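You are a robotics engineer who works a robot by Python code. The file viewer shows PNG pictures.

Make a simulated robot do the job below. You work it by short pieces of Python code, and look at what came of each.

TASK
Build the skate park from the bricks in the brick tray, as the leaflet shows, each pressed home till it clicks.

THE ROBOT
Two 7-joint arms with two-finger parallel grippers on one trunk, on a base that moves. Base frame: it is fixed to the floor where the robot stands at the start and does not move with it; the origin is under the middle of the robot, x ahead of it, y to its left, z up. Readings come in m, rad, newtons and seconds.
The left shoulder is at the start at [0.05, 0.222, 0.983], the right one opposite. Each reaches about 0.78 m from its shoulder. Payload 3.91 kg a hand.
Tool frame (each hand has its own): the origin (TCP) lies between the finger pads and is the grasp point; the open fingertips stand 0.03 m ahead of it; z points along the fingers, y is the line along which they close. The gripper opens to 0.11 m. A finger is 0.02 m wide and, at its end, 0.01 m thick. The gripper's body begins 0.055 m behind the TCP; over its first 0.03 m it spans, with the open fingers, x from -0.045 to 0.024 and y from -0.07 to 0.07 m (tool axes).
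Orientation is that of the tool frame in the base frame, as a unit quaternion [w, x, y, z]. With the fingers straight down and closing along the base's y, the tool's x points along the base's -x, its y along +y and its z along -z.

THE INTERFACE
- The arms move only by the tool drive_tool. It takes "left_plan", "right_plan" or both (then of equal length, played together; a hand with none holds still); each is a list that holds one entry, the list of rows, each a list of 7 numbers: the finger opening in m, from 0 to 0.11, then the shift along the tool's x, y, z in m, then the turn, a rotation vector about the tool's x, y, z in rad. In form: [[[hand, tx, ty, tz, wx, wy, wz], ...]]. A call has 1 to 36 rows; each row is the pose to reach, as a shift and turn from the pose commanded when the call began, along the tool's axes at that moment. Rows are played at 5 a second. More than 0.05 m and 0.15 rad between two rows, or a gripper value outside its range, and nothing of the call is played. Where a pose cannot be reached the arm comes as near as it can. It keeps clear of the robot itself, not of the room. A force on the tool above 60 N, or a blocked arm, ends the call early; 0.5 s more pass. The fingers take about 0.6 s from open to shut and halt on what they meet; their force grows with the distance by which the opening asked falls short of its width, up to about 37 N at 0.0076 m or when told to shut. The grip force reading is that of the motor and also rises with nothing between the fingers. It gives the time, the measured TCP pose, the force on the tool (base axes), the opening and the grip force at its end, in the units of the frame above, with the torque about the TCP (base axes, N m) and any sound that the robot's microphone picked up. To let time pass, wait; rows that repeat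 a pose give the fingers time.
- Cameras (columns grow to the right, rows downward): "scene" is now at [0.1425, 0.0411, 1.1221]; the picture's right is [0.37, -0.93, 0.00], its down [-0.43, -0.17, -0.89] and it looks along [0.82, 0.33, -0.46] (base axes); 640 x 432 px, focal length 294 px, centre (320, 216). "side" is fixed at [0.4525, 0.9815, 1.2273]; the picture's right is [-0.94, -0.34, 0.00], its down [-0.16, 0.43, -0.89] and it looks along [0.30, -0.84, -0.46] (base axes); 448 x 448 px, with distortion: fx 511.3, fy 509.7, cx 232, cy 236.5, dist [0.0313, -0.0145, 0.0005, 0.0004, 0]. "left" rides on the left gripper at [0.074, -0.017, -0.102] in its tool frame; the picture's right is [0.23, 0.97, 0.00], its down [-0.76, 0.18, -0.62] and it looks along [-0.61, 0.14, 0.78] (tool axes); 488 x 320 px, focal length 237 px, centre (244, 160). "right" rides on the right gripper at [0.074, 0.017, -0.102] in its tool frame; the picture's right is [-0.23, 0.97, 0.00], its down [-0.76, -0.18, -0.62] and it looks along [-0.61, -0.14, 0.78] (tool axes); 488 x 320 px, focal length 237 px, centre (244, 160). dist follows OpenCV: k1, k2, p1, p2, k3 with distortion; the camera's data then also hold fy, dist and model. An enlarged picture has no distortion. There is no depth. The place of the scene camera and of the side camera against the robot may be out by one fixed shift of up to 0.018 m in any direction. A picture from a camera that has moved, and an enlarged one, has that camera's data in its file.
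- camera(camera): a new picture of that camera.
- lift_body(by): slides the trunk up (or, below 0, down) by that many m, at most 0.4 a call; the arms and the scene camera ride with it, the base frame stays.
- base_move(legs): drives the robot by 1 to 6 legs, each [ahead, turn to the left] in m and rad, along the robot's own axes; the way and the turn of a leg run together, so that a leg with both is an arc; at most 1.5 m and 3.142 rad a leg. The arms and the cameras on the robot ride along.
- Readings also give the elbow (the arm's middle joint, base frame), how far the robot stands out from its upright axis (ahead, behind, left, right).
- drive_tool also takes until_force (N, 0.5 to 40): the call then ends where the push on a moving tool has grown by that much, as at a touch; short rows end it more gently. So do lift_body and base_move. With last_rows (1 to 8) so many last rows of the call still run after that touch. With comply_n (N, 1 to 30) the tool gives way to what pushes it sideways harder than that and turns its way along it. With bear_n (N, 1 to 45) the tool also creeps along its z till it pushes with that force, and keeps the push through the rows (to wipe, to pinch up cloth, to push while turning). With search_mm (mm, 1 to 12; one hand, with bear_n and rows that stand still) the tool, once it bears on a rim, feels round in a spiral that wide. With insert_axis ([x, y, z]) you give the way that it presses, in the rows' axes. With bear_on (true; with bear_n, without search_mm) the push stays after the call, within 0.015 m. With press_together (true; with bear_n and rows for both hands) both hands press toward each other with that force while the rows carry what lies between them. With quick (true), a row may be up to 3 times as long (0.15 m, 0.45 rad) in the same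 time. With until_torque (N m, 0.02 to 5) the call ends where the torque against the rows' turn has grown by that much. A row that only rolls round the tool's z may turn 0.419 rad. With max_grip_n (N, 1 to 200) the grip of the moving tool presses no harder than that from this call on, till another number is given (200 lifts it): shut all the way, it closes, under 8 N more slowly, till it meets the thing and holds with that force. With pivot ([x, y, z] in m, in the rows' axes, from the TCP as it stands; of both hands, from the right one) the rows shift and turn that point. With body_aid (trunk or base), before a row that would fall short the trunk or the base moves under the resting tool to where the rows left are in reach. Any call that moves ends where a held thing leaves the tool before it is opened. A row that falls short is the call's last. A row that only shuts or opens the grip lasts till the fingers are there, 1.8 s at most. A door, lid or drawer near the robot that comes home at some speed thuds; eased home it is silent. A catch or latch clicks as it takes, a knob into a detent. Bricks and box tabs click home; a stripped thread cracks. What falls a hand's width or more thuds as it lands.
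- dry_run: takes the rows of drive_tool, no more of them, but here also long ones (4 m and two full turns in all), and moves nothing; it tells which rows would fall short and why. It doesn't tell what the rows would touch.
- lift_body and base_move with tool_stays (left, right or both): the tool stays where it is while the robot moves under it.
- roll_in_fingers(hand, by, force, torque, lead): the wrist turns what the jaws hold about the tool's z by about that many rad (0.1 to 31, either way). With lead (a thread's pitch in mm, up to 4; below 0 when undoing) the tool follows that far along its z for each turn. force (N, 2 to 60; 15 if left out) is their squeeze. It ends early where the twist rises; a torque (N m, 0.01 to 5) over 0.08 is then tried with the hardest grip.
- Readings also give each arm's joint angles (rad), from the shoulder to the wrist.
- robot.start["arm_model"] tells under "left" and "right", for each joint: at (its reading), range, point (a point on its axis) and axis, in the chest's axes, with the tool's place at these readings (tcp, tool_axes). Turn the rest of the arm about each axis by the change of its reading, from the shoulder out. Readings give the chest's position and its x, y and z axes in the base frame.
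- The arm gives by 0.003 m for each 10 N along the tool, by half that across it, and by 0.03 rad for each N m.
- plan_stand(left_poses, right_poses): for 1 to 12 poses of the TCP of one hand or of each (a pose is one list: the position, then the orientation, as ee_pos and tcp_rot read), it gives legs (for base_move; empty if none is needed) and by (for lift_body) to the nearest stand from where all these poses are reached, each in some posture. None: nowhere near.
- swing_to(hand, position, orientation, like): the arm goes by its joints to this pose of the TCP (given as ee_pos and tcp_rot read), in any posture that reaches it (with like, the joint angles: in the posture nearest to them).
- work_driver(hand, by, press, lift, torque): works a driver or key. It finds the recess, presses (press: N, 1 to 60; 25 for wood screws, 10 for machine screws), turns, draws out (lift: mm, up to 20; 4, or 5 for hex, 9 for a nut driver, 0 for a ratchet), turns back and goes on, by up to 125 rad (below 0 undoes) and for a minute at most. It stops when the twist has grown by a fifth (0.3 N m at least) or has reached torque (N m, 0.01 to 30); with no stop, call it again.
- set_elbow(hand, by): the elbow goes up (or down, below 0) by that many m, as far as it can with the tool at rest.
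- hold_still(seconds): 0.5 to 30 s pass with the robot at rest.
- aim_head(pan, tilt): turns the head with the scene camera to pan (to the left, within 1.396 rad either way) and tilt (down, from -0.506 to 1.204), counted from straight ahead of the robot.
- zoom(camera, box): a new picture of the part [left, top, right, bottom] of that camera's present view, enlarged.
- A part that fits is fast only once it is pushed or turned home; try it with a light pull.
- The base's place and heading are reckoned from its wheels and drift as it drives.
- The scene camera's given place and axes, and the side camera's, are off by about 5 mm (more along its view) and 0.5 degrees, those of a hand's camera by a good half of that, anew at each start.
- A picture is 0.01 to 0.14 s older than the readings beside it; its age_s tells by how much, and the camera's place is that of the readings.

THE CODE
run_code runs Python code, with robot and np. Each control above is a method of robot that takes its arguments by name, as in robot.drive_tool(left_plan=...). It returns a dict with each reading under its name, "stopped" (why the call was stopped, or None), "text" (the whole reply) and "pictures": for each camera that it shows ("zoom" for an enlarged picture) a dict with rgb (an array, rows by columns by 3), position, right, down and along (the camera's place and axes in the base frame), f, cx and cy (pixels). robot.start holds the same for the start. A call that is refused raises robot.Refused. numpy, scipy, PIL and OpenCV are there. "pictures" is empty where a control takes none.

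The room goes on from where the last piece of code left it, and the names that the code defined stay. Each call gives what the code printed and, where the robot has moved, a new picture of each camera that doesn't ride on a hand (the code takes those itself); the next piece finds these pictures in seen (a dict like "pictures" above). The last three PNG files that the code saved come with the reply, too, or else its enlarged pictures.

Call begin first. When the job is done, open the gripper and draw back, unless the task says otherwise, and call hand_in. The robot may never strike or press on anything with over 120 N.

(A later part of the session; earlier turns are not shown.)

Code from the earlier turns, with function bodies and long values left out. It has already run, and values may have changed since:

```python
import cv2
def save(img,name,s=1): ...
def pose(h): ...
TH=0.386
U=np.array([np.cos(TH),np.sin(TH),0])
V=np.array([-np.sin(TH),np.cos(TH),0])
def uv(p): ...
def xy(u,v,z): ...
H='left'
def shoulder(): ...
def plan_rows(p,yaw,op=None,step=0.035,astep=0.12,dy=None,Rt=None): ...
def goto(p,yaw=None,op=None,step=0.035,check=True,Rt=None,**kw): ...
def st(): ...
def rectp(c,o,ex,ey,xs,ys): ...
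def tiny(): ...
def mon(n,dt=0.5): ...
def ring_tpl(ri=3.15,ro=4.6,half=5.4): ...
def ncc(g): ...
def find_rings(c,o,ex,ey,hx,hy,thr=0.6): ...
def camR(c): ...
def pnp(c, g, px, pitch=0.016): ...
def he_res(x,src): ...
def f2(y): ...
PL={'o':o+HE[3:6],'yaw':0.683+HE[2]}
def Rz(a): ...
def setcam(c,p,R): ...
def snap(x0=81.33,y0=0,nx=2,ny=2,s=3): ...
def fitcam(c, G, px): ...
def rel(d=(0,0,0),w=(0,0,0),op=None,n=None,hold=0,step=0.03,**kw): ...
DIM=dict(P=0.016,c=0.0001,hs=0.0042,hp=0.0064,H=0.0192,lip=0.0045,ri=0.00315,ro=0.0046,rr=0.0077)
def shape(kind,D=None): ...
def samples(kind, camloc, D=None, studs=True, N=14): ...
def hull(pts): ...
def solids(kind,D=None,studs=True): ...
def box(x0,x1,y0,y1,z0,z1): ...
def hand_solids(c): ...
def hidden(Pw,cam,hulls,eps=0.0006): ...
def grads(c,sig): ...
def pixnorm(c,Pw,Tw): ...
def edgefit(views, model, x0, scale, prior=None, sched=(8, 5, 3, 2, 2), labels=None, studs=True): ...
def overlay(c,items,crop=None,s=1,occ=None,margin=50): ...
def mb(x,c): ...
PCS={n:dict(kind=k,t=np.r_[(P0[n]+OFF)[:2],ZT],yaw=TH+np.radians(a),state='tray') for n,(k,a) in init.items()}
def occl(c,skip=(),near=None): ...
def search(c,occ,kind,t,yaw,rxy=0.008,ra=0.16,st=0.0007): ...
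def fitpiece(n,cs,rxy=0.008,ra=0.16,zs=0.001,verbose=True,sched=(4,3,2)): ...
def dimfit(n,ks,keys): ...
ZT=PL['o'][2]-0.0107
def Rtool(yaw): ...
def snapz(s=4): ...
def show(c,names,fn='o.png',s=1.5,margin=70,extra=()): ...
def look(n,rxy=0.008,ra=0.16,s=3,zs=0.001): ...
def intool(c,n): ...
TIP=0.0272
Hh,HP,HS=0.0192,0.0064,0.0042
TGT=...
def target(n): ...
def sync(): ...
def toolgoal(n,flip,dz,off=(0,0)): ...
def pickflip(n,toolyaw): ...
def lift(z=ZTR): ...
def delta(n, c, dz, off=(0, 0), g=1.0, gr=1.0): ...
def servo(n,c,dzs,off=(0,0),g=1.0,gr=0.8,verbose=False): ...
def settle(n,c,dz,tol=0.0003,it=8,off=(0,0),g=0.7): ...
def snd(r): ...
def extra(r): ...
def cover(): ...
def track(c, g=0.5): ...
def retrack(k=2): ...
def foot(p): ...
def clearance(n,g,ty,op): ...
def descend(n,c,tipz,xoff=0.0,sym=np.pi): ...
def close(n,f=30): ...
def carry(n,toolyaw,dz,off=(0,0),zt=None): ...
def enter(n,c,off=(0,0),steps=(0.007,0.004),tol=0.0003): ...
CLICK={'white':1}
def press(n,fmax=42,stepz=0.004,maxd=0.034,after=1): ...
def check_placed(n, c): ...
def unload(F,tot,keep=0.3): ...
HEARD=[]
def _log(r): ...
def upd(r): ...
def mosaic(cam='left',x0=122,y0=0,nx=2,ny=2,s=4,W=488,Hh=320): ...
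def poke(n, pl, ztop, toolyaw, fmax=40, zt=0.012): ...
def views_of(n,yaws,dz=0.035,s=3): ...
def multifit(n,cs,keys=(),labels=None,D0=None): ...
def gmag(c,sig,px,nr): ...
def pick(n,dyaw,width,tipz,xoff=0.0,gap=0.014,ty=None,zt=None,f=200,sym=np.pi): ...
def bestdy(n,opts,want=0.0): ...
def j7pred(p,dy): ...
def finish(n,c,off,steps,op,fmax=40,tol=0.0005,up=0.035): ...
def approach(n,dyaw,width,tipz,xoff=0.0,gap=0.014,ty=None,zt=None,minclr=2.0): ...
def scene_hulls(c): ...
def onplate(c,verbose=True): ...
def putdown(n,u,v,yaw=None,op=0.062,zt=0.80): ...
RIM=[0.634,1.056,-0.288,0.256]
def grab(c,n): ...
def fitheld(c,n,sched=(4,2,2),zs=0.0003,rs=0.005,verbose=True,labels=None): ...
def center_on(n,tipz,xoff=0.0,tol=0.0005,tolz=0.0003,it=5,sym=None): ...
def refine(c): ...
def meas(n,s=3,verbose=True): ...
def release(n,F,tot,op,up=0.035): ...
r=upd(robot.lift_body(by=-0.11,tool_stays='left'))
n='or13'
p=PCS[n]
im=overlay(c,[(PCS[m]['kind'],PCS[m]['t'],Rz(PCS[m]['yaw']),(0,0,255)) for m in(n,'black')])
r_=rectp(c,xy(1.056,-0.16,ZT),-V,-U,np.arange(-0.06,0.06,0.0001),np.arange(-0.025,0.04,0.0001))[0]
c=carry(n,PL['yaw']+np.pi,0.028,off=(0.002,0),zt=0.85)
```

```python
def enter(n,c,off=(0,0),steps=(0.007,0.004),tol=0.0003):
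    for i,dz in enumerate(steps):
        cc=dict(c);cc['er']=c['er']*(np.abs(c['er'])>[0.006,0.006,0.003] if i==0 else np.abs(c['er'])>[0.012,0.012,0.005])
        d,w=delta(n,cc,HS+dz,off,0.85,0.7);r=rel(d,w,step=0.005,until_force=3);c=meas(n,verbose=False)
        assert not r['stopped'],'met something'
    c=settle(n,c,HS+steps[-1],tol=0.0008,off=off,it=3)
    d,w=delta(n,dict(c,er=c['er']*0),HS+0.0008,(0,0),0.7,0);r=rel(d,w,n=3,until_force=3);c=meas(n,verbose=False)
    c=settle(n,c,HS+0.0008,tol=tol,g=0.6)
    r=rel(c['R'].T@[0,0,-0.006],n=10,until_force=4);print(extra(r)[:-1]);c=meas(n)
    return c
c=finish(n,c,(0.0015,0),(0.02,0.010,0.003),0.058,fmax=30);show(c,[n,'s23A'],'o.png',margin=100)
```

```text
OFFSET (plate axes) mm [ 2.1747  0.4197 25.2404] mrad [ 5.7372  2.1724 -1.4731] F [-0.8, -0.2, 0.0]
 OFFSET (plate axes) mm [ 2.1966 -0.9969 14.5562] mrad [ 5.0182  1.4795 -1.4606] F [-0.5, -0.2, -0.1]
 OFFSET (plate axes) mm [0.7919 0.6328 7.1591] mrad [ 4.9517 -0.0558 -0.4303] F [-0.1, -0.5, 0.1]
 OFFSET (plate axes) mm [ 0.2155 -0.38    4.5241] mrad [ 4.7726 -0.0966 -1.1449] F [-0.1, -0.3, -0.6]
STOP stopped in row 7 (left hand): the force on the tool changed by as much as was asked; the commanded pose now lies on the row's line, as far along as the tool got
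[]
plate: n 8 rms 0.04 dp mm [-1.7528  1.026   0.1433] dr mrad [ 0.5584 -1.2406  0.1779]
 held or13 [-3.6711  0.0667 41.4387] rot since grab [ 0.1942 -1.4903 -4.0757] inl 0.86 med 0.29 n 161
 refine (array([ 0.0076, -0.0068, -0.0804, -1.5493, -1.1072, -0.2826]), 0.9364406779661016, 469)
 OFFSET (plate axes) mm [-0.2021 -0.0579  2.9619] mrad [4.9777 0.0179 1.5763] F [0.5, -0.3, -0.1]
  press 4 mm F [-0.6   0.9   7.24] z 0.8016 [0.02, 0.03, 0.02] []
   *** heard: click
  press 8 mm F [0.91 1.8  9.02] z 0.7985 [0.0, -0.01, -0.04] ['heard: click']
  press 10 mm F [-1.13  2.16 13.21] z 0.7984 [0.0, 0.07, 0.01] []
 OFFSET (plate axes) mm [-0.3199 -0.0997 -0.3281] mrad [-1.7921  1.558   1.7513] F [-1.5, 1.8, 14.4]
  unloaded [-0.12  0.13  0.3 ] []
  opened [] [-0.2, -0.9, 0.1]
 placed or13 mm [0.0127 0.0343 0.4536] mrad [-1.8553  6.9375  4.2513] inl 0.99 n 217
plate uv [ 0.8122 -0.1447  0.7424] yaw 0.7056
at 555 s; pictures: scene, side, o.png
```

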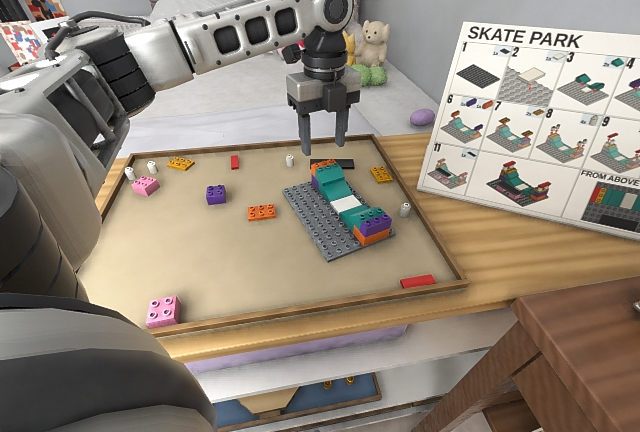

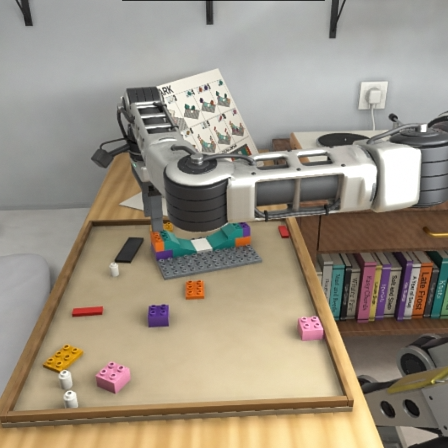

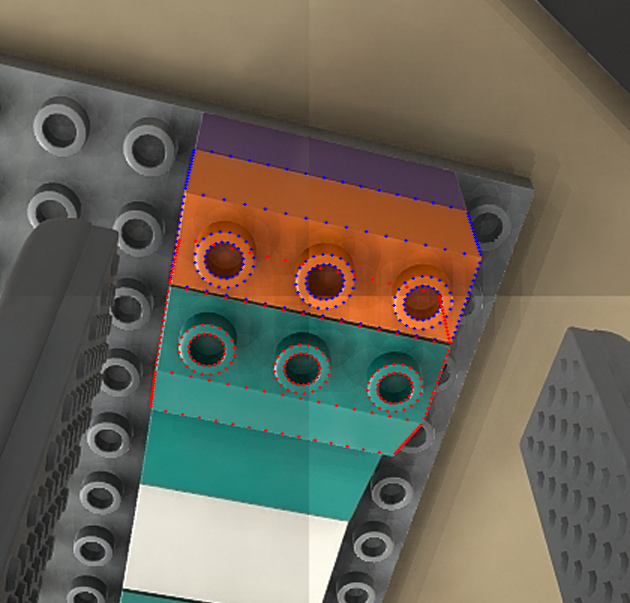

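```python
n='yelA';p=PCS[n];print(clearance(n,p['t'],p['yaw'],0.060))
c=pick(n,np.pi,0.048,0.0022,zt=0.86,gap=0.012);st()
c=carry(n,PL['yaw'],HS+0.014,zt=0.86);show(c,[n,'or13'],'o.png',margin=100)
```

```text
[('rim', 16.9), ('round2', 21.1), ('round1', 57.4)]
yelA uv [1.0111 0.1549 0.7311] d mm [-0.0748 -0.2794 -0.5711] yaw 3.0447 (0.002) n 338 inl 0.96 med 0.20
clearance [('rim', 17.1), ('round2', 21.0), ('round1', 57.4)]
yelA uv [1.011  0.1545 0.7317] d mm [ 0.0467 -0.3676  0.0458] yaw 3.0452 (0.001) n 338 inl 0.90 med 0.22
yelA uv [1.0114 0.1549 0.7319] d mm [0.2865 0.5087 0.2122] yaw 3.0449 (-0.000) n 336 inl 0.87 med 0.23
 err mm [-1.1765  0.722   0.3108] mrad [ 4.2571  3.9526 -1.5644]
yelA uv [1.011  0.1545 0.7306] d mm [-0.2329 -0.4968 -1.1262] yaw 3.0447 (-0.000) n 335 inl 0.89 med 0.21
 err mm [-0.5265  0.227   0.2389] mrad [ 5.7274  2.0421 -1.0082]
width 0.0467 36.8 [-0.1, 0.3, -0.7] []
yelA uv [1.01   0.1544 0.7314] d mm [-0.9189 -0.521  -0.2545] yaw 3.0417 (-0.003) n 312 inl 0.87 med 0.23
 held yelA [-0.6362  0.1019 29.3983] rot since grab [-1.39   -3.0541 -0.3465] inl 0.86 med 0.23 n 312
[] 0.0467
p [0.878  0.5236 0.7721] uv [1.0105 0.1545 0.7721] yaw -0.0980 zaxis [-0.006   0.0003 -1.    ] w 0.0467 gf 36.7 F [0.1, 0.0, 0.6] q [1.189, 1.684, -1.342, 1.216, 1.665, -1.449, -0.002] elb [0.5934, 0.53, 0.9967]
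p [0.883  0.2049 0.823 ] uv [ 0.8952 -0.1426  0.823 ] yaw 0.7049 zaxis [-0.0047 -0.0103 -0.9999] w 0.0467 gf 36.6 F [0.3, 0.6, -0.6] q [1.311, 1.147, -1.141, 1.552, 1.47, -1.752, 1.644] elb [0.6973, 0.4245, 0.9611]
plate: n 22 rms 0.14 dp mm [-0.8866  0.5555 -0.5805] dr mrad [2.693  1.2792 3.9832]
 held yelA [-0.6203  0.1177 29.2752] rot since grab [-0.3589 -2.6139 -0.224 ] inl 0.90 med 0.27 n 311
 refine (array([ 0.0701, -0.0857, -0.2814,  1.5944,  0.6509,  0.1036]), 0.9643628509719222, 920)
 OFFSET (plate axes) mm [-0.7681  1.3704 16.7038] mrad [-2.6836  2.0768  3.3901] F [0.3, 0.6, -0.6]
 OFFSET (plate axes) mm [-0.7638  1.3654 16.6968] mrad [-2.5807  2.051   3.3177] F [0.3, 0.6, -0.6]
at 571 s; pictures: scene, side, o.png
```

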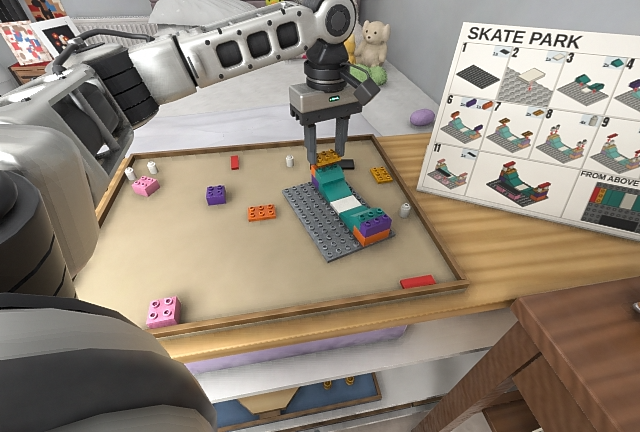

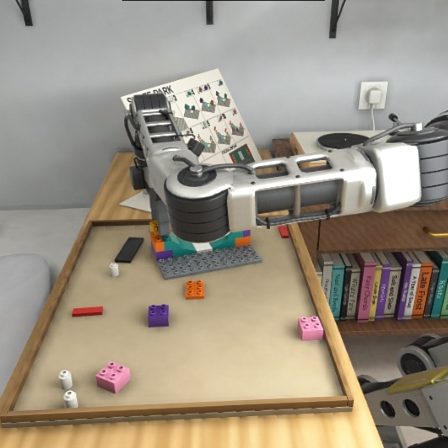

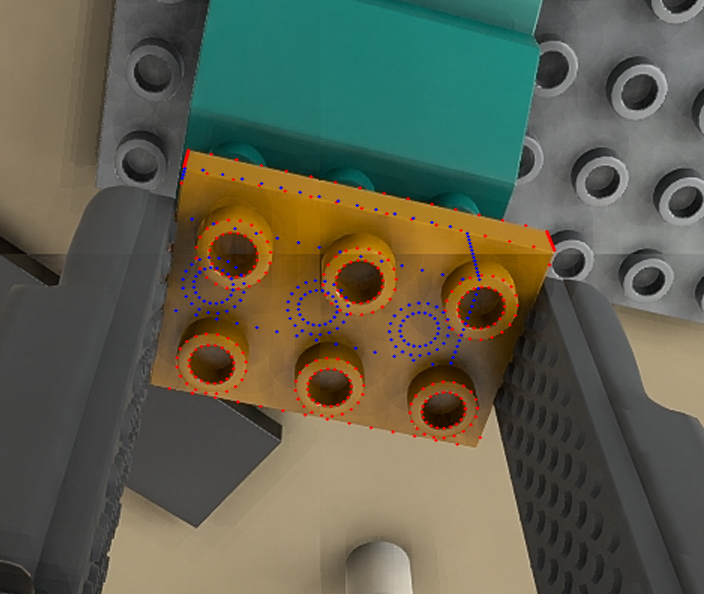

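```python
c=finish(n,c,(0,0),(0.007,0.003),0.058,fmax=38);show(c,[n],'o1.png',margin=100)
n='yelB';p=PCS[n];print(clearance(n,p['t'],p['yaw'],0.060))
lift(0.87);goto(xy(0.89,-0.20,0.87),p['yaw']-np.pi)
c=approach(n,np.pi,0.048,0.0022,zt=0.87,gap=0.012);st();show(c,[n],'o.png',margin=140)
```

```text
OFFSET (plate axes) mm [ 0.061   0.6826 12.1448] mrad [-2.9561  0.6378  2.8806] F [-0.5, 1.1, 0.7]
 OFFSET (plate axes) mm [0.9352 0.5643 7.2386] mrad [-2.9585 -0.9546  2.3062] F [0.1, -0.5, -0.3]
 OFFSET (plate axes) mm [-0.2084 -0.0537  7.0352] mrad [-3.5216 -1.2799  3.0271] F [-0.2, 0.6, -0.4]
 OFFSET (plate axes) mm [-0.2346  0.0841  5.8832] mrad [-4.1245 -1.3212  2.7207] F [0.8, 0.9, 0.0]
 OFFSET (plate axes) mm [-0.2338  0.029   4.7688] mrad [-4.0518 -1.02    2.6949] F [0.1, -0.1, 0.0]
STOP stopped in row 6 (left hand): the force on the tool changed by as much as was asked; the commanded pose now lies on the row's line, as far along as the tool got
[]
plate: n 19 rms 0.12 dp mm [-0.6192  0.1357 -0.8019] dr mrad [2.0318 1.9582 1.7235]
 held yelA [-0.7662  0.1301 29.4672] rot since grab [ 0.0046 -5.8355  0.5453] inl 0.88 med 0.26 n 312
 refine (array([ 0.0268, -0.0567, -0.3181,  2.1361, -0.1675, -0.1465]), 0.9488966318234611, 858)
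 OFFSET (plate axes) mm [ 0.2724 -0.0641  3.22  ] mrad [-4.013  -0.9246 -0.2772] F [-0.4, -0.6, 0.3]
  press 4 mm F [1.12 1.53 7.47] z 0.8100 [0.03, -0.02, -0.06] []
  press 8 mm F [-0.91  1.4  12.64] z 0.8098 [0.05, 0.05, -0.1] []
   *** heard: click
  press 12 mm F [ 0.63  2.1  13.91] z 0.8060 [0.06, 0.03, -0.12] ['heard: click']
  press 14 mm F [ 1.48  0.95 17.33] z 0.8060 [0.13, 0.06, -0.07] []
 OFFSET (plate axes) mm [ 0.2816 -0.0776 -0.2307] mrad [-10.6741  -7.3987  -0.3541] F [2.2, 0.3, 18.3]
  unloaded [ 0.05  0.02 -0.15] []
  opened [] [0.5, 0.0, 0.2]
 placed yelA mm [ 0.1043 -0.0603 -0.1452] mrad [-6.1268 -4.2284  0.1063] inl 0.93 n 338
plate uv [ 0.813  -0.1453  0.7424] yaw 0.7052
[('rim', 12.6), ('black', 31.5), ('round4', 68.0)]
yelB uv [ 0.9086 -0.2609  0.7319] d mm [1.4328 0.9326 0.2345] yaw 2.0409 (-0.003) n 338 inl 0.93 med 0.19
clearance [('rim', 13.1), ('black', 31.1), ('round4', 69.7)]
yelB uv [ 0.9083 -0.2623  0.7316] d mm [ 0.1605 -1.413  -0.097 ] yaw 2.0403 (-0.001) n 338 inl 0.87 med 0.21
p [0.9404 0.0985 0.7806] uv [ 0.9083 -0.2628  0.7806] yaw -1.0966 zaxis [ 0.001   0.0017 -1.    ] w 0.0593 gf 0.1 F [-0.1, 0.1, -1.0] q [1.337, 0.71, -1.187, 1.042, 1.3, -1.676, -0.248] elb [0.7377, 0.3017, 0.9467]
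at 591 s; pictures: scene, side, o1.png, o.png
```

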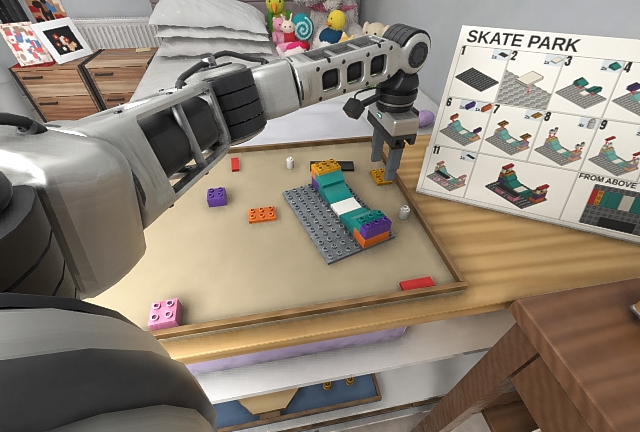

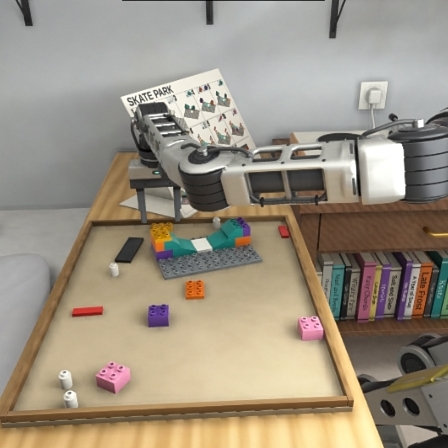

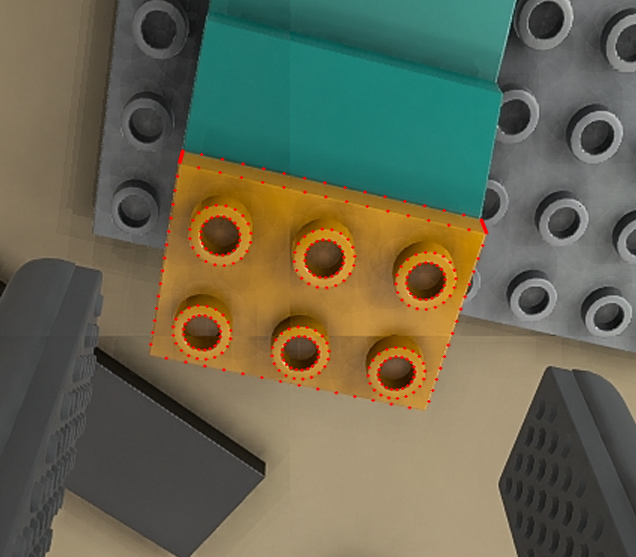

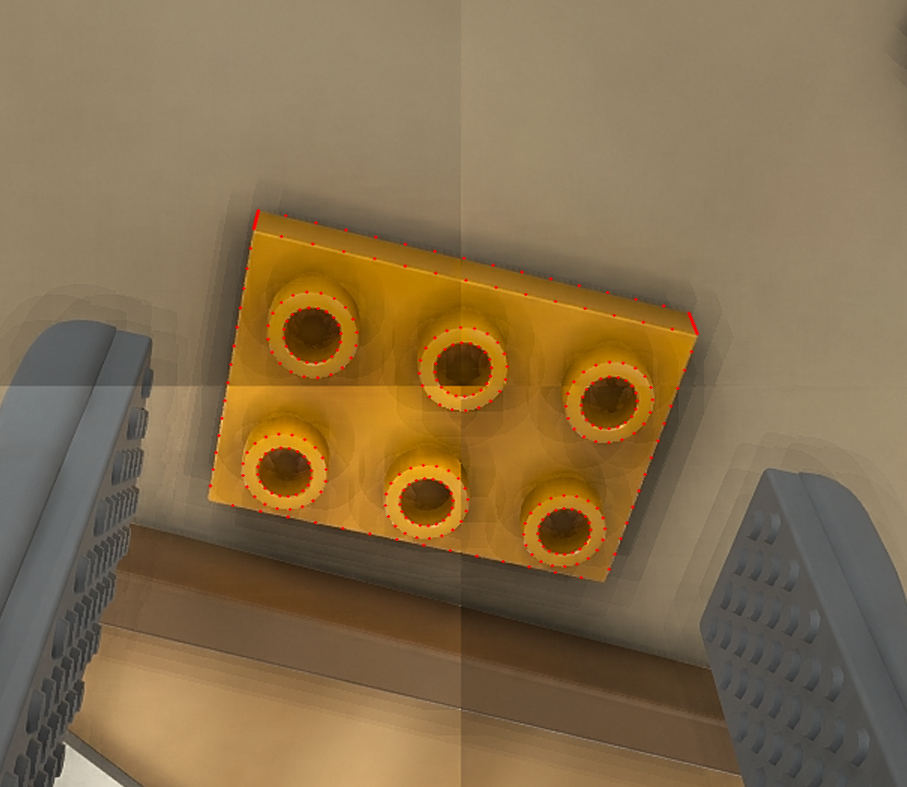

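```python
c=descend(n,c,0.0022);c=close(n,200)
lift(0.87);goto(xy(0.86,-0.20,0.87))
c=carry(n,PL['yaw']+np.pi,HS+0.014,zt=0.87);show(c,[n],'o1.png',margin=100)
c=finish(n,c,(0,0),(0.007,0.003),0.058,fmax=38);show(c,[n],'o.png',margin=100)
```

```text
yelB uv [ 0.9081 -0.2619  0.732 ] d mm [-0.3372  0.2644  0.3327] yaw 2.0402 (-0.000) n 337 inl 0.88 med 0.22
 err mm [0.598  0.5899 0.3757] mrad [ 2.0905 -1.0695  4.6322]
width 0.0465 36.9 [-0.2, -0.3, -0.5] []
yelB uv [ 0.9086 -0.2624  0.7317] d mm [ 0.7033 -0.2369  0.0431] yaw 2.0470 (0.007) n 312 inl 0.85 med 0.25
 held yelB [ 0.442   0.0906 29.1874] rot since grab [ 0.8852 -3.1428 -1.7637] inl 0.82 med 0.26 n 312
[] 0.0465
p [0.762  0.0999 0.8241] uv [ 0.7435 -0.1943  0.8241] yaw -2.4348 zaxis [ 0.0014 -0.0038 -1.    ] w 0.0465 gf 37.0 F [0.3, 0.8, 0.2] q [1.379, 0.995, -1.253, 1.941, 1.525, -1.749, -0.944] elb [0.7204, 0.3811, 0.9615]
plate: n 16 rms 0.12 dp mm [ 1.842  -0.2794 -0.6028] dr mrad [ 2.3108  3.2736 -1.5961]
 held yelB [ 0.407   0.0592 29.2079] rot since grab [ 0.7641 -1.3982 -1.0446] inl 0.81 med 0.29 n 311
 refine (array([ 0.1174, -0.0438, -0.2808, -0.3956,  2.5507, -0.6998]), 0.9457579972183588, 716)
 OFFSET (plate axes) mm [ 0.2514 -2.1031 17.2811] mrad [-0.0672  1.6342  1.2327] F [0.3, 0.8, 0.2]
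 OFFSET (plate axes) mm [ 0.2549 -2.1031 17.277 ] mrad [-0.1453  1.5313  1.215 ] F [0.3, 0.8, 0.2]
 OFFSET (plate axes) mm [ 0.7977  0.2001 11.2247] mrad [-0.7625 -0.36    2.4441] F [0.8, 0.0, -0.2]
 OFFSET (plate axes) mm [-0.1752 -0.1379  7.5604] mrad [0.154  0.1925 2.1031] F [-0.2, 0.1, -0.7]
 OFFSET (plate axes) mm [-1.2738  0.103   5.1794] mrad [-0.6761  1.3116  1.8685] F [0.3, 0.2, -0.2]
 OFFSET (plate axes) mm [0.2306 0.4878 3.9047] mrad [-0.1291  0.6242  1.6124] F [-0.7, -0.1, -0.5]
 OFFSET (plate axes) mm [0.3562 0.5512 4.8438] mrad [-0.3519  0.1959  2.3576] F [0.8, 0.2, 0.1]
 OFFSET (plate axes) mm [-0.2501 -0.4056  4.8833] mrad [ 0.0085 -0.2338  1.7707] F [0.6, 1.2, -0.2]
STOP stopped in row 8 (left hand): the force on the tool changed by as much as was asked; the commanded pose now lies on the row's line, as far along as the tool got
[]
plate: n 15 rms 0.12 dp mm [ 0.9517 -0.8086  0.0364] dr mrad [ 2.0157  3.6531 -3.1442]
 held yelB [ 0.496   0.0502 29.0795] rot since grab [ 0.6873 -0.2836 -1.6163] inl 0.87 med 0.27 n 312
 refine (array([ 0.0691, -0.0315, -0.2507, -0.8812,  1.8216, -0.5931]), 0.9663250366032211, 682)
 OFFSET (plate axes) mm [-0.0387 -0.1591  3.1348] mrad [ 0.0974 -0.042  -1.3345] F [0.7, 0.2, 1.4]
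  press 4 mm F [-0.4   1.65  8.76] z 0.8085 [0.07, 0.02, -0.04] []
  press 8 mm F [-0.62  1.4  13.81] z 0.8068 [0.05, 0.01, -0.07] []
   *** heard: click
  press 12 mm F [-0.25  0.57 18.08] z 0.8060 [0.09, 0.11, -0.02] ['heard: click']
  press 14 mm F [-0.4   0.77 22.2 ] z 0.8059 [0.17, 0.17, -0.07] []
 OFFSET (plate axes) mm [-0.029  -0.1259 -0.1061] mrad [ 0.3382  2.6518 -2.3103] F [-0.5, 1.3, 21.7]
  unloaded [0.11 0.11 0.01] []
  opened [] [-0.6, 0.4, 0.1]
 placed yelB mm [0.0121 0.0174 0.0301] mrad [ 1.3845  0.2961 -1.0769] inl 0.95 n 338
plate uv [ 0.8127 -0.1448  0.7424] yaw 0.7067
at 615 s; pictures: scene, side, o1.png, o.png
```

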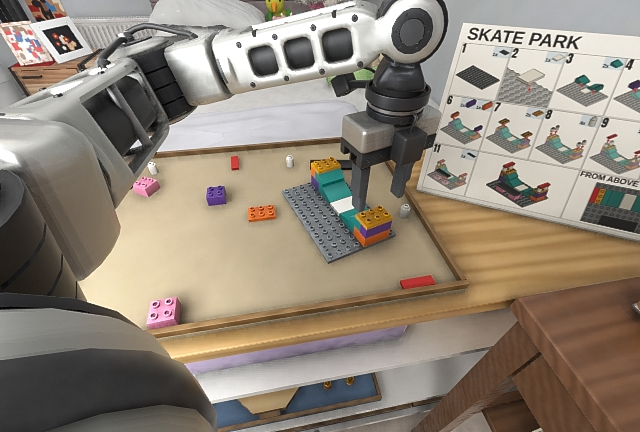

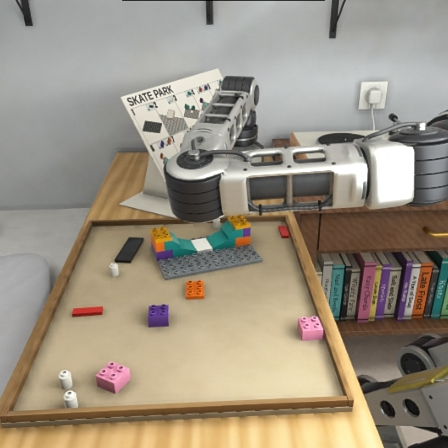

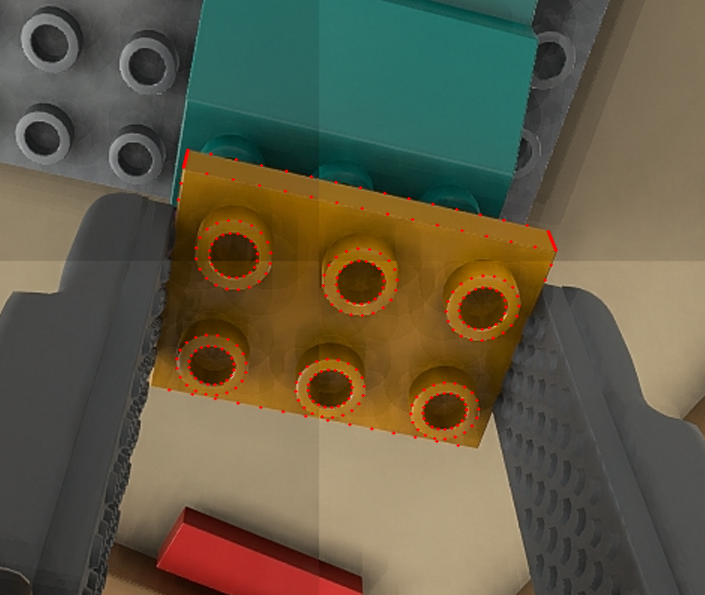

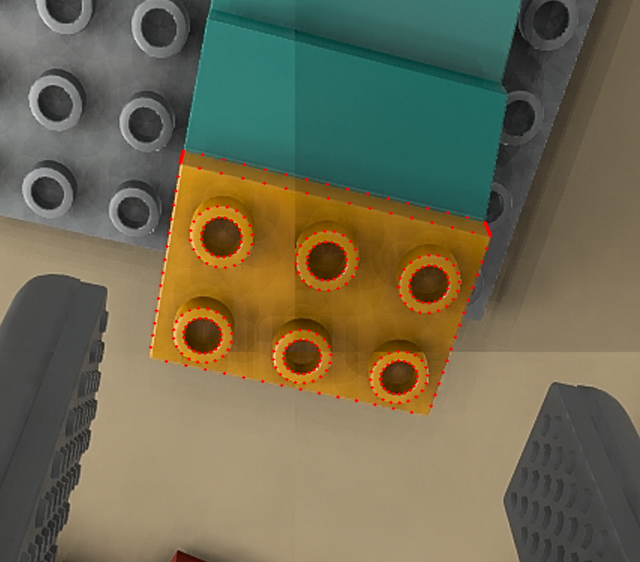

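```python
z3=2*Hh+HP
TGT.update(round2=(88,-40,z3,0),round1=(88,-8,z3,0),round3=(-88,-40,z3,0),round4=(-88,-8,z3,0))
n='round2';p=PCS[n];ty=TH-np.pi/2;RIM[3]=0.258
print(clearance(n,p['t'],ty,0.03))
c=approach(n,0,0.016,0.008,ty=ty,zt=0.87,gap=0.016);st()
e=intool(c,n);rel((e[0],e[1],e[2]-TIP-0.004),step=0.006,until_force=3)
r=rel((0,0,0.008),n=10,until_force=3);c=snapz(4)
c=setcam(c,np.r_[c['tcp'][:2],ZT+TIP+0.0001],c['R'])
x,info=edgefit([(c,occl(c,(n,),p['t']))],lambda x,c:('r11',np.r_[x[:2],ZT],np.eye(3),dict(DIM,rr=x[2],H=x[3],hs=x[4],ri=x[5],ro=x[6])),np.r_[p['t'][:2],DIM['rr'],DIM['H'],DIM['hs'],DIM['ri'],DIM['ro']],np.ones(7)*0.001,sched=(10,6,3,2,2));print(x*1000,info['inl'])
p['t'][:2]=x[:2];x,info=fitpiece(n,[c],rxy=0,zs=0.01)
show(c,[n],'o.png',s=3,margin=60)
```

```text
[('pinkA', 14.3), ('round1', 19.5), ('rim', 36.5)]
round2 uv [0.9938 0.2064 0.7317] d mm [0.1171 0.7007 0.014 ] yaw 0.3860 (0.000) n 124 inl 0.89 med 0.21
clearance [('pinkA', 13.6), ('round1', 18.9), ('rim', 35.2)]
round2 uv [0.993  0.2055 0.7318] d mm [-0.4052 -1.1624  0.1462] yaw 0.3860 (0.000) n 123 inl 0.82 med 0.29
p [0.8435 0.5653 0.7889] uv [0.9943 0.2061 0.7889] yaw -1.1793 zaxis [ 0.0011  0.0017 -1.    ] w 0.0315 gf 0.0 F [-1.0, 0.5, -0.4] q [1.25, 1.824, -1.398, 1.269, 1.689, -1.459, -1.168] elb [0.5566, 0.5503, 1.0102]
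STOP stopped in row 10 (left hand): the force on the tool changed by as much as was asked; the commanded pose now lies on the row's line, as far along as the tool got
[844.1602 564.6609   7.8277  18.6246   4.3209   2.9446   4.5993] 0.848
round2 uv [0.9945 0.2059 0.7321] d mm [-0.3734  0.453   0.3949] yaw 0.3860 (0.000) n 124 inl 0.73 med 0.34
at 624 s; pictures: scene, side, o.png
```

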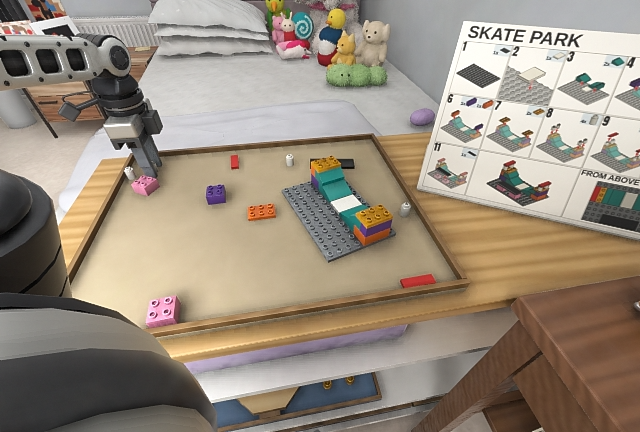

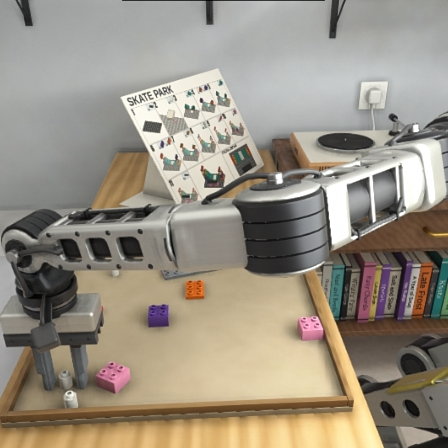

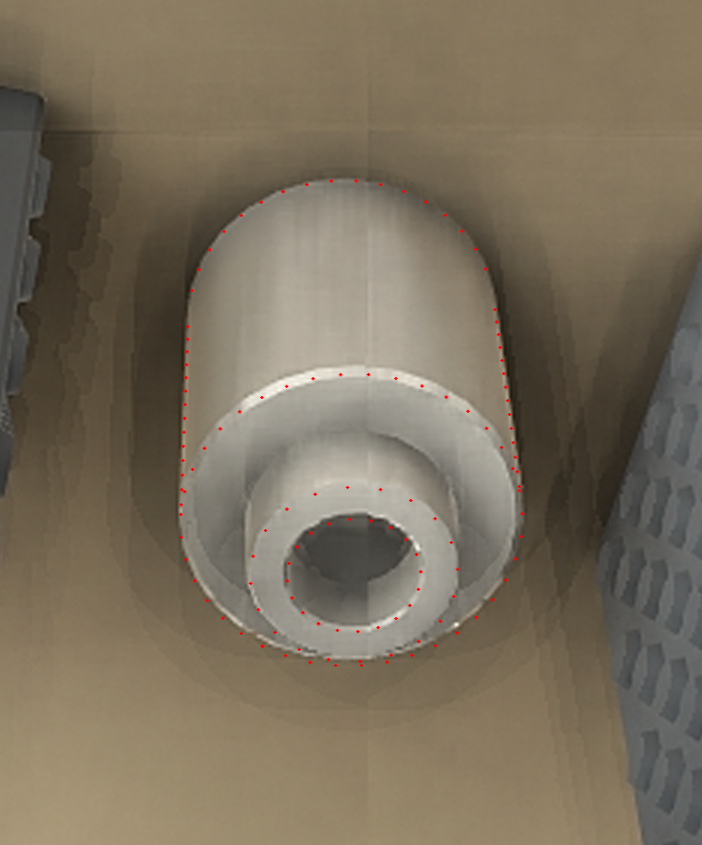

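```python
_samples=samples
DIM.update(rr=0.00783,cb=0.00045,ct=0.0002)
def samples(kind,camloc,D=None,studs=True,N=14):
    D=D or DIM;P,T,L,Vs=_samples(kind,camloc,D,studs,N)
    if kind=='r11':
        P=P.copy();P[L=='bot',2]+=D['cb'];P[L=='top',2]-=D['ct']
    return P,T,L,Vs
x,info=edgefit([(c,occl(c,(n,),p['t']))],lambda x,c:('r11',np.r_[x[:2],ZT],np.eye(3),dict(DIM,rr=x[2],cb=x[3],ct=x[4])),np.r_[p['t'][:2],DIM['rr'],DIM['cb'],DIM['ct']],np.ones(5)*0.001,sched=(3,2,2));print(x*1000,info['inl'])
DIM.update(rr=x[2],cb=x[3],ct=x[4]);p['t'][:2]=x[:2]
x,info=fitpiece(n,[c],rxy=0,zs=0.01)
_look=look
def look(n,rxy=0.008,ra=0.16,s=3,zs=0.001):
    return _look(n,rxy,ra,s,min(zs,0.0008) if PCS[n]['kind']=='r11' else zs)
rel((0,0,-0.008),n=2);c=center_on(n,0.008,tol=0.0007,tolz=0.0008);c=close(n,20)
c=carry(n,PL['yaw']-np.pi/2,HS+0.012,zt=0.88);show(c,[n,'yelA'],'o.png',margin=70,s=2)
```

```text
[843.9766 564.8871   7.7963   0.5468   0.1086] 0.848
round2 uv [0.9946 0.2055 0.7316] d mm [ 0.0187 -0.0319 -0.0587] yaw 0.3860 (-0.000) n 123 inl 0.86 med 0.23
round2 uv [0.994  0.2062 0.7319] d mm [-0.7411  0.3598  0.159 ] yaw 0.3860 (0.000) n 124 inl 0.85 med 0.26
 err mm [-0.0348  0.2414  0.794 ] mrad [2.8234 0.3045 0.0004]
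width 0.0146 18.7 [-0.1, -0.2, 0.1] []
round2 uv [0.994  0.2061 0.7318] d mm [ 0.0326 -0.072   0.0585] yaw 0.3860 (-0.000) n 73 inl 0.77 med 0.34
 held round2 [-0.2079  0.1493 36.2463] rot since grab [-0.0918  3.3965  0.    ] inl 0.76 med 0.26 n 74
[] 0.0146
p [0.9    0.199  0.8329] uv [ 0.9087 -0.1545  0.8329] yaw -0.8665 zaxis [ 0.0081 -0.0015 -1.    ] w 0.0146 gf 18.5 F [1.2, 0.5, -0.3] q [1.279, 1.075, -1.052, 1.463, 1.396, -1.806, 0.031] elb [0.7064, 0.4064, 0.9564]
plate: n 6 rms 0.04 dp mm [ 0.3753  0.5204 -0.031 ] dr mrad [-1.7725  2.9591 -3.3941]
 held round2 [-0.1158  0.0823 36.0268] rot since grab [0.1691 2.9964 0.    ] inl 0.67 med 0.21 n 65
 refine (array([ 0.2374, -0.0242, -0.4315, -2.2935,  1.9045, -1.5749]), 0.9109730848861284, 481)
 OFFSET (plate axes) mm [ 0.2828  0.2109 14.4179] mrad [-1.8267 -1.601   0.    ] F [1.2, 0.5, -0.3]
 OFFSET (plate axes) mm [ 0.2794  0.2163 14.43  ] mrad [-1.7348 -1.6493  0.    ] F [1.2, 0.5, -0.3]
at 633 s; pictures: scene, side, o.png
```

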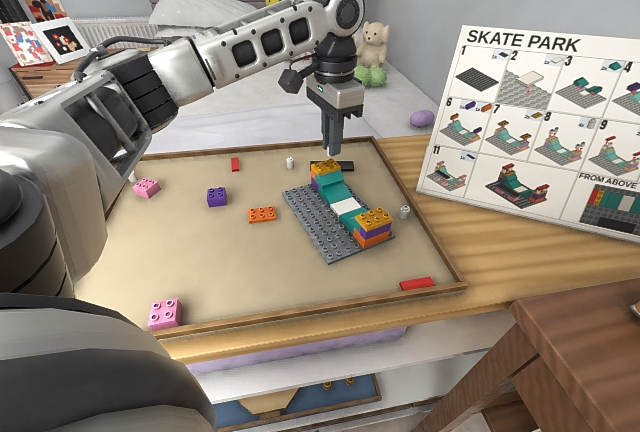

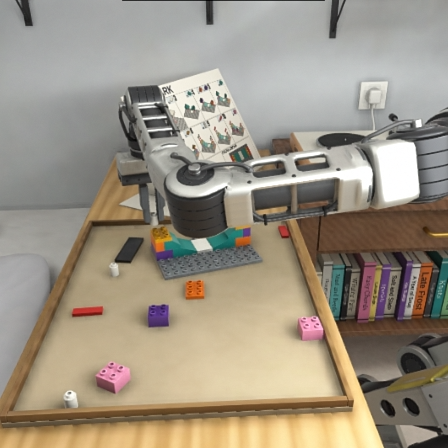

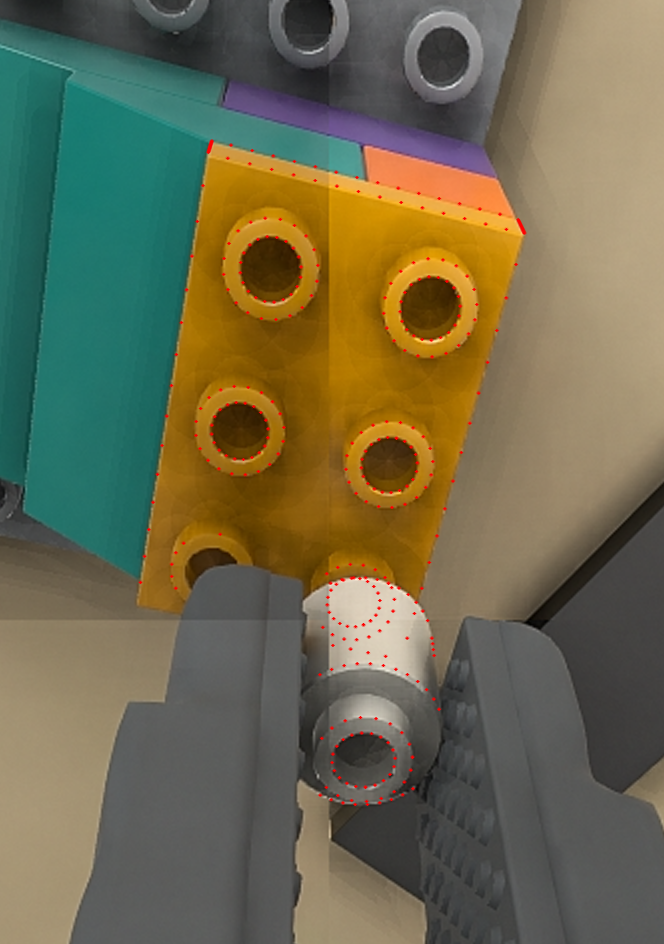

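```python
def snapz(s=4):
    if s==4: return snap(x0=130,y0=20,nx=2,ny=2,s=4)
    return snap(x0=0,nx=3,ny=2,s=3)
c=meas(n)
def press(n,fmax=42,stepz=None,maxd=0.034,after=1):
    stepz=stepz or (0.002 if PCS[n]['kind'] in('r11','t13') else 0.004)
    tot=np.zeros(3);F=np.zeros(3);clicks=0;R=pose(H)[1];left=after
    while -tot[2]<maxd:
        p=pose(H)[0];away=p-shoulder();away[2]=0;away/=np.linalg.norm(away)
        sz=stepz if not clicks else 0.002
        d=np.array([0,0,-sz])-0.08*sz*away+np.r_[np.clip(F[:2],-6,6)*0.00012*(np.abs(F[:2])>1.0),0]
        r=rel(R.T@d,n=2,hold=2);tot+=d;F=np.array(r.get('left_mean force',r['left_ft_force']));ex_=extra(r)
        print('  press %.0f mm F'%(-tot[2]*1000),F,'z %.4f'%r['left_ee_pos'][2],r['left_ft_torque'],ex_)
        clicks+=sum(l.count('click') for l in ex_ if l.startswith('heard'))
        if r['stopped'] or F[2]>fmax:break
        if clicks:
            if left==0:break
            left-=1
    CLICK[n]=CLICK.get(n,0)+clicks
    return clicks,F,tot
h0=len(HEARD);c=enter(n,c,steps=(0.006,0.003),tol=0.0004);print(HEARD[h0:]);show(c,[n,'yelA'],'o.png',margin=70,s=2)
```

```text
plate: n 7 rms 0.08 dp mm [0.2669 0.2607 0.0306] dr mrad [-0.7063  2.2588 -2.447 ]
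 held round2 [-0.073   0.1452 35.9748] rot since grab [0.1518 2.1911 0.    ] inl 0.77 med 0.28 n 71
 refine (array([ 0.1882, -0.0599, -0.3293, -1.3726,  1.2503, -1.2132]), 0.9324577861163227, 532)
 OFFSET (plate axes) mm [ 0.3063  0.2271 14.4297] mrad [-2.5523 -1.7465  0.    ] F [1.2, 0.5, -0.3]
 OFFSET (plate axes) mm [-0.1102 -0.6557 11.2531] mrad [-2.2753 -1.8974  0.    ] F [-0.6, 0.7, -0.1]
 OFFSET (plate axes) mm [-0.3815  0.3694  6.2808] mrad [-2.4191 -1.8705  0.    ] F [-0.2, 0.7, -0.2]
 OFFSET (plate axes) mm [0.5962 0.0987 7.3241] mrad [-2.286  -1.5337  0.    ] F [0.0, 0.3, 0.0]
 OFFSET (plate axes) mm [ 0.0398 -0.9159  6.0026] mrad [-2.3483 -1.6735  0.    ] F [-0.2, -0.1, -0.3]
 OFFSET (plate axes) mm [-0.2653  0.1843  5.0957] mrad [-2.4015 -1.5159  0.    ] F [-0.2, 0.4, -0.4]
STOP stopped in row 9 (left hand): the force on the tool changed by as much as was asked; the commanded pose now lies on the row's line, as far along as the tool got
[]
plate: n 7 rms 0.07 dp mm [ 0.7679  0.5782 -0.9634] dr mrad [-2.1426  5.2248 -3.7697]
 held round2 [-0.1143  0.1748 36.0848] rot since grab [0.068  2.3628 0.    ] inl 0.81 med 0.26 n 72
 refine (array([ 0.2278, -0.1025, -0.3998, -0.9506,  2.588 , -1.4034]), 0.9118773946360154, 518)
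 OFFSET (plate axes) mm [ 0.1064 -0.1144  1.4537] mrad [-1.8526  0.6325  0.    ] F [0.9, 0.5, -0.7]
[]
at 639 s; pictures: scene, side, o.png
```

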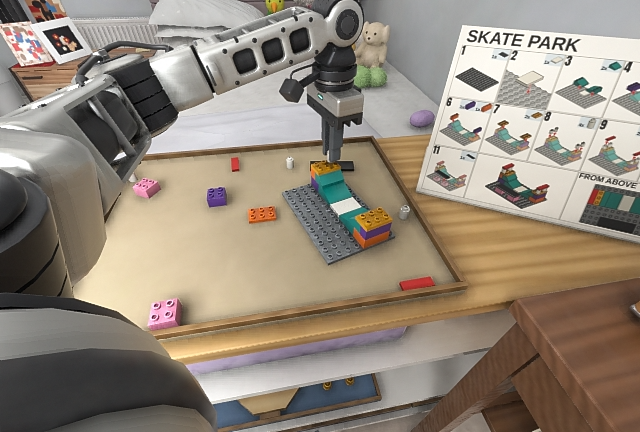

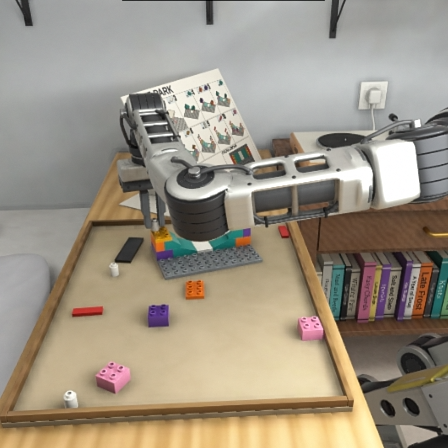

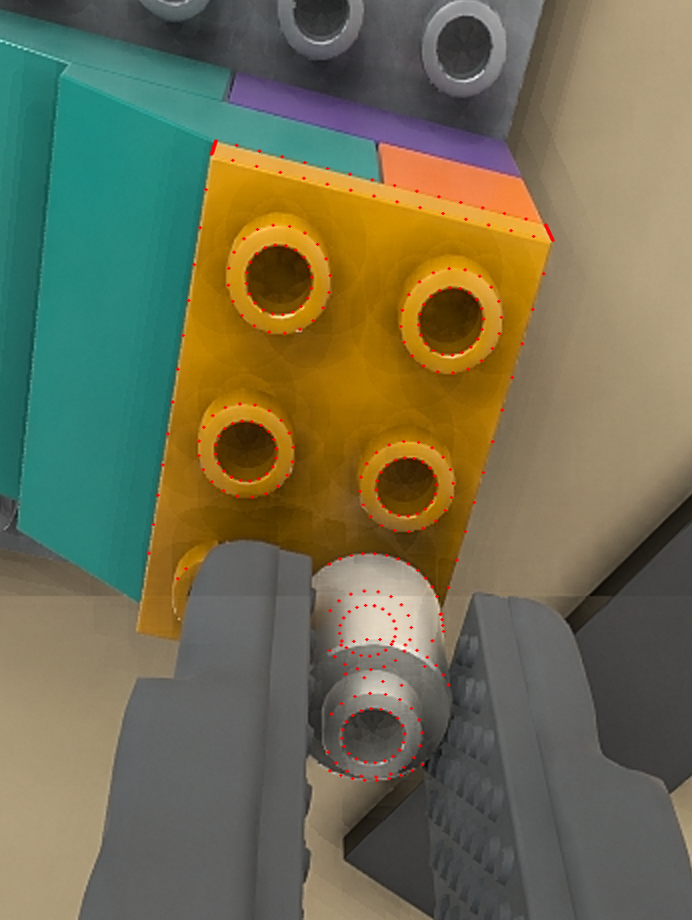

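```python
k,F,tot=press(n,fmax=16);assert k
c=release(n,F,tot,0.028);show(c,[n,'yelA'],'o1.png',margin=70,s=2)
n='round1';p=PCS[n];print(clearance(n,p['t'],ty,0.032))
c=approach(n,0,0.016,0.008,ty=ty,zt=0.88,gap=0.016);st();show(c,[n],'o.png',margin=150)
```

```text
press 2 mm F [-0.51  0.81  2.31] z 0.8204 [0.01, 0.01, -0.01] []
   *** heard: click
  press 4 mm F [0.21 0.32 3.78] z 0.8185 [0.01, 0.0, 0.0] ['heard: click']
  press 6 mm F [-0.51  1.4   7.8 ] z 0.8184 [0.04, 0.05, -0.01] []
  unloaded [ 0.34  0.25 -0.78] []
  opened [] [-0.3, 0.8, 0.0]
 placed round2 mm [0.0285 0.0006 0.2566] mrad [-5.6426 -1.8876 -0.0001] inl 0.92 n 125
plate uv [ 0.8126 -0.1451  0.7424] yaw 0.7085
[('rim', 3.9), ('pinkA', 18.9), ('xpur22', 158.5)]
round1 uv [0.9775 0.2429 0.7312] d mm [ 1.9333  0.097  -0.4713] yaw 0.3860 (-0.000) n 125 inl 0.96 med 0.14
clearance [('rim', 4.6), ('pinkA', 19.3), ('xpur22', 158.5)]
round1 uv [0.9774 0.2438 0.7314] d mm [-0.4538  0.7878 -0.2868] yaw 0.3860 (-0.000) n 122 inl 0.91 med 0.19
p [0.8126 0.5935 0.7889] uv [0.9763 0.2439 0.7889] yaw -1.1821 zaxis [-0.0017  0.0011 -1.    ] w 0.0317 gf 0.0 F [0.3, 0.2, 0.5] q [1.208, 1.929, -1.433, 1.314, 1.745, -1.408, -1.236] elb [0.53, 0.5575, 1.0194]
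at 651 s; pictures: scene, side, o1.png, o.png
```

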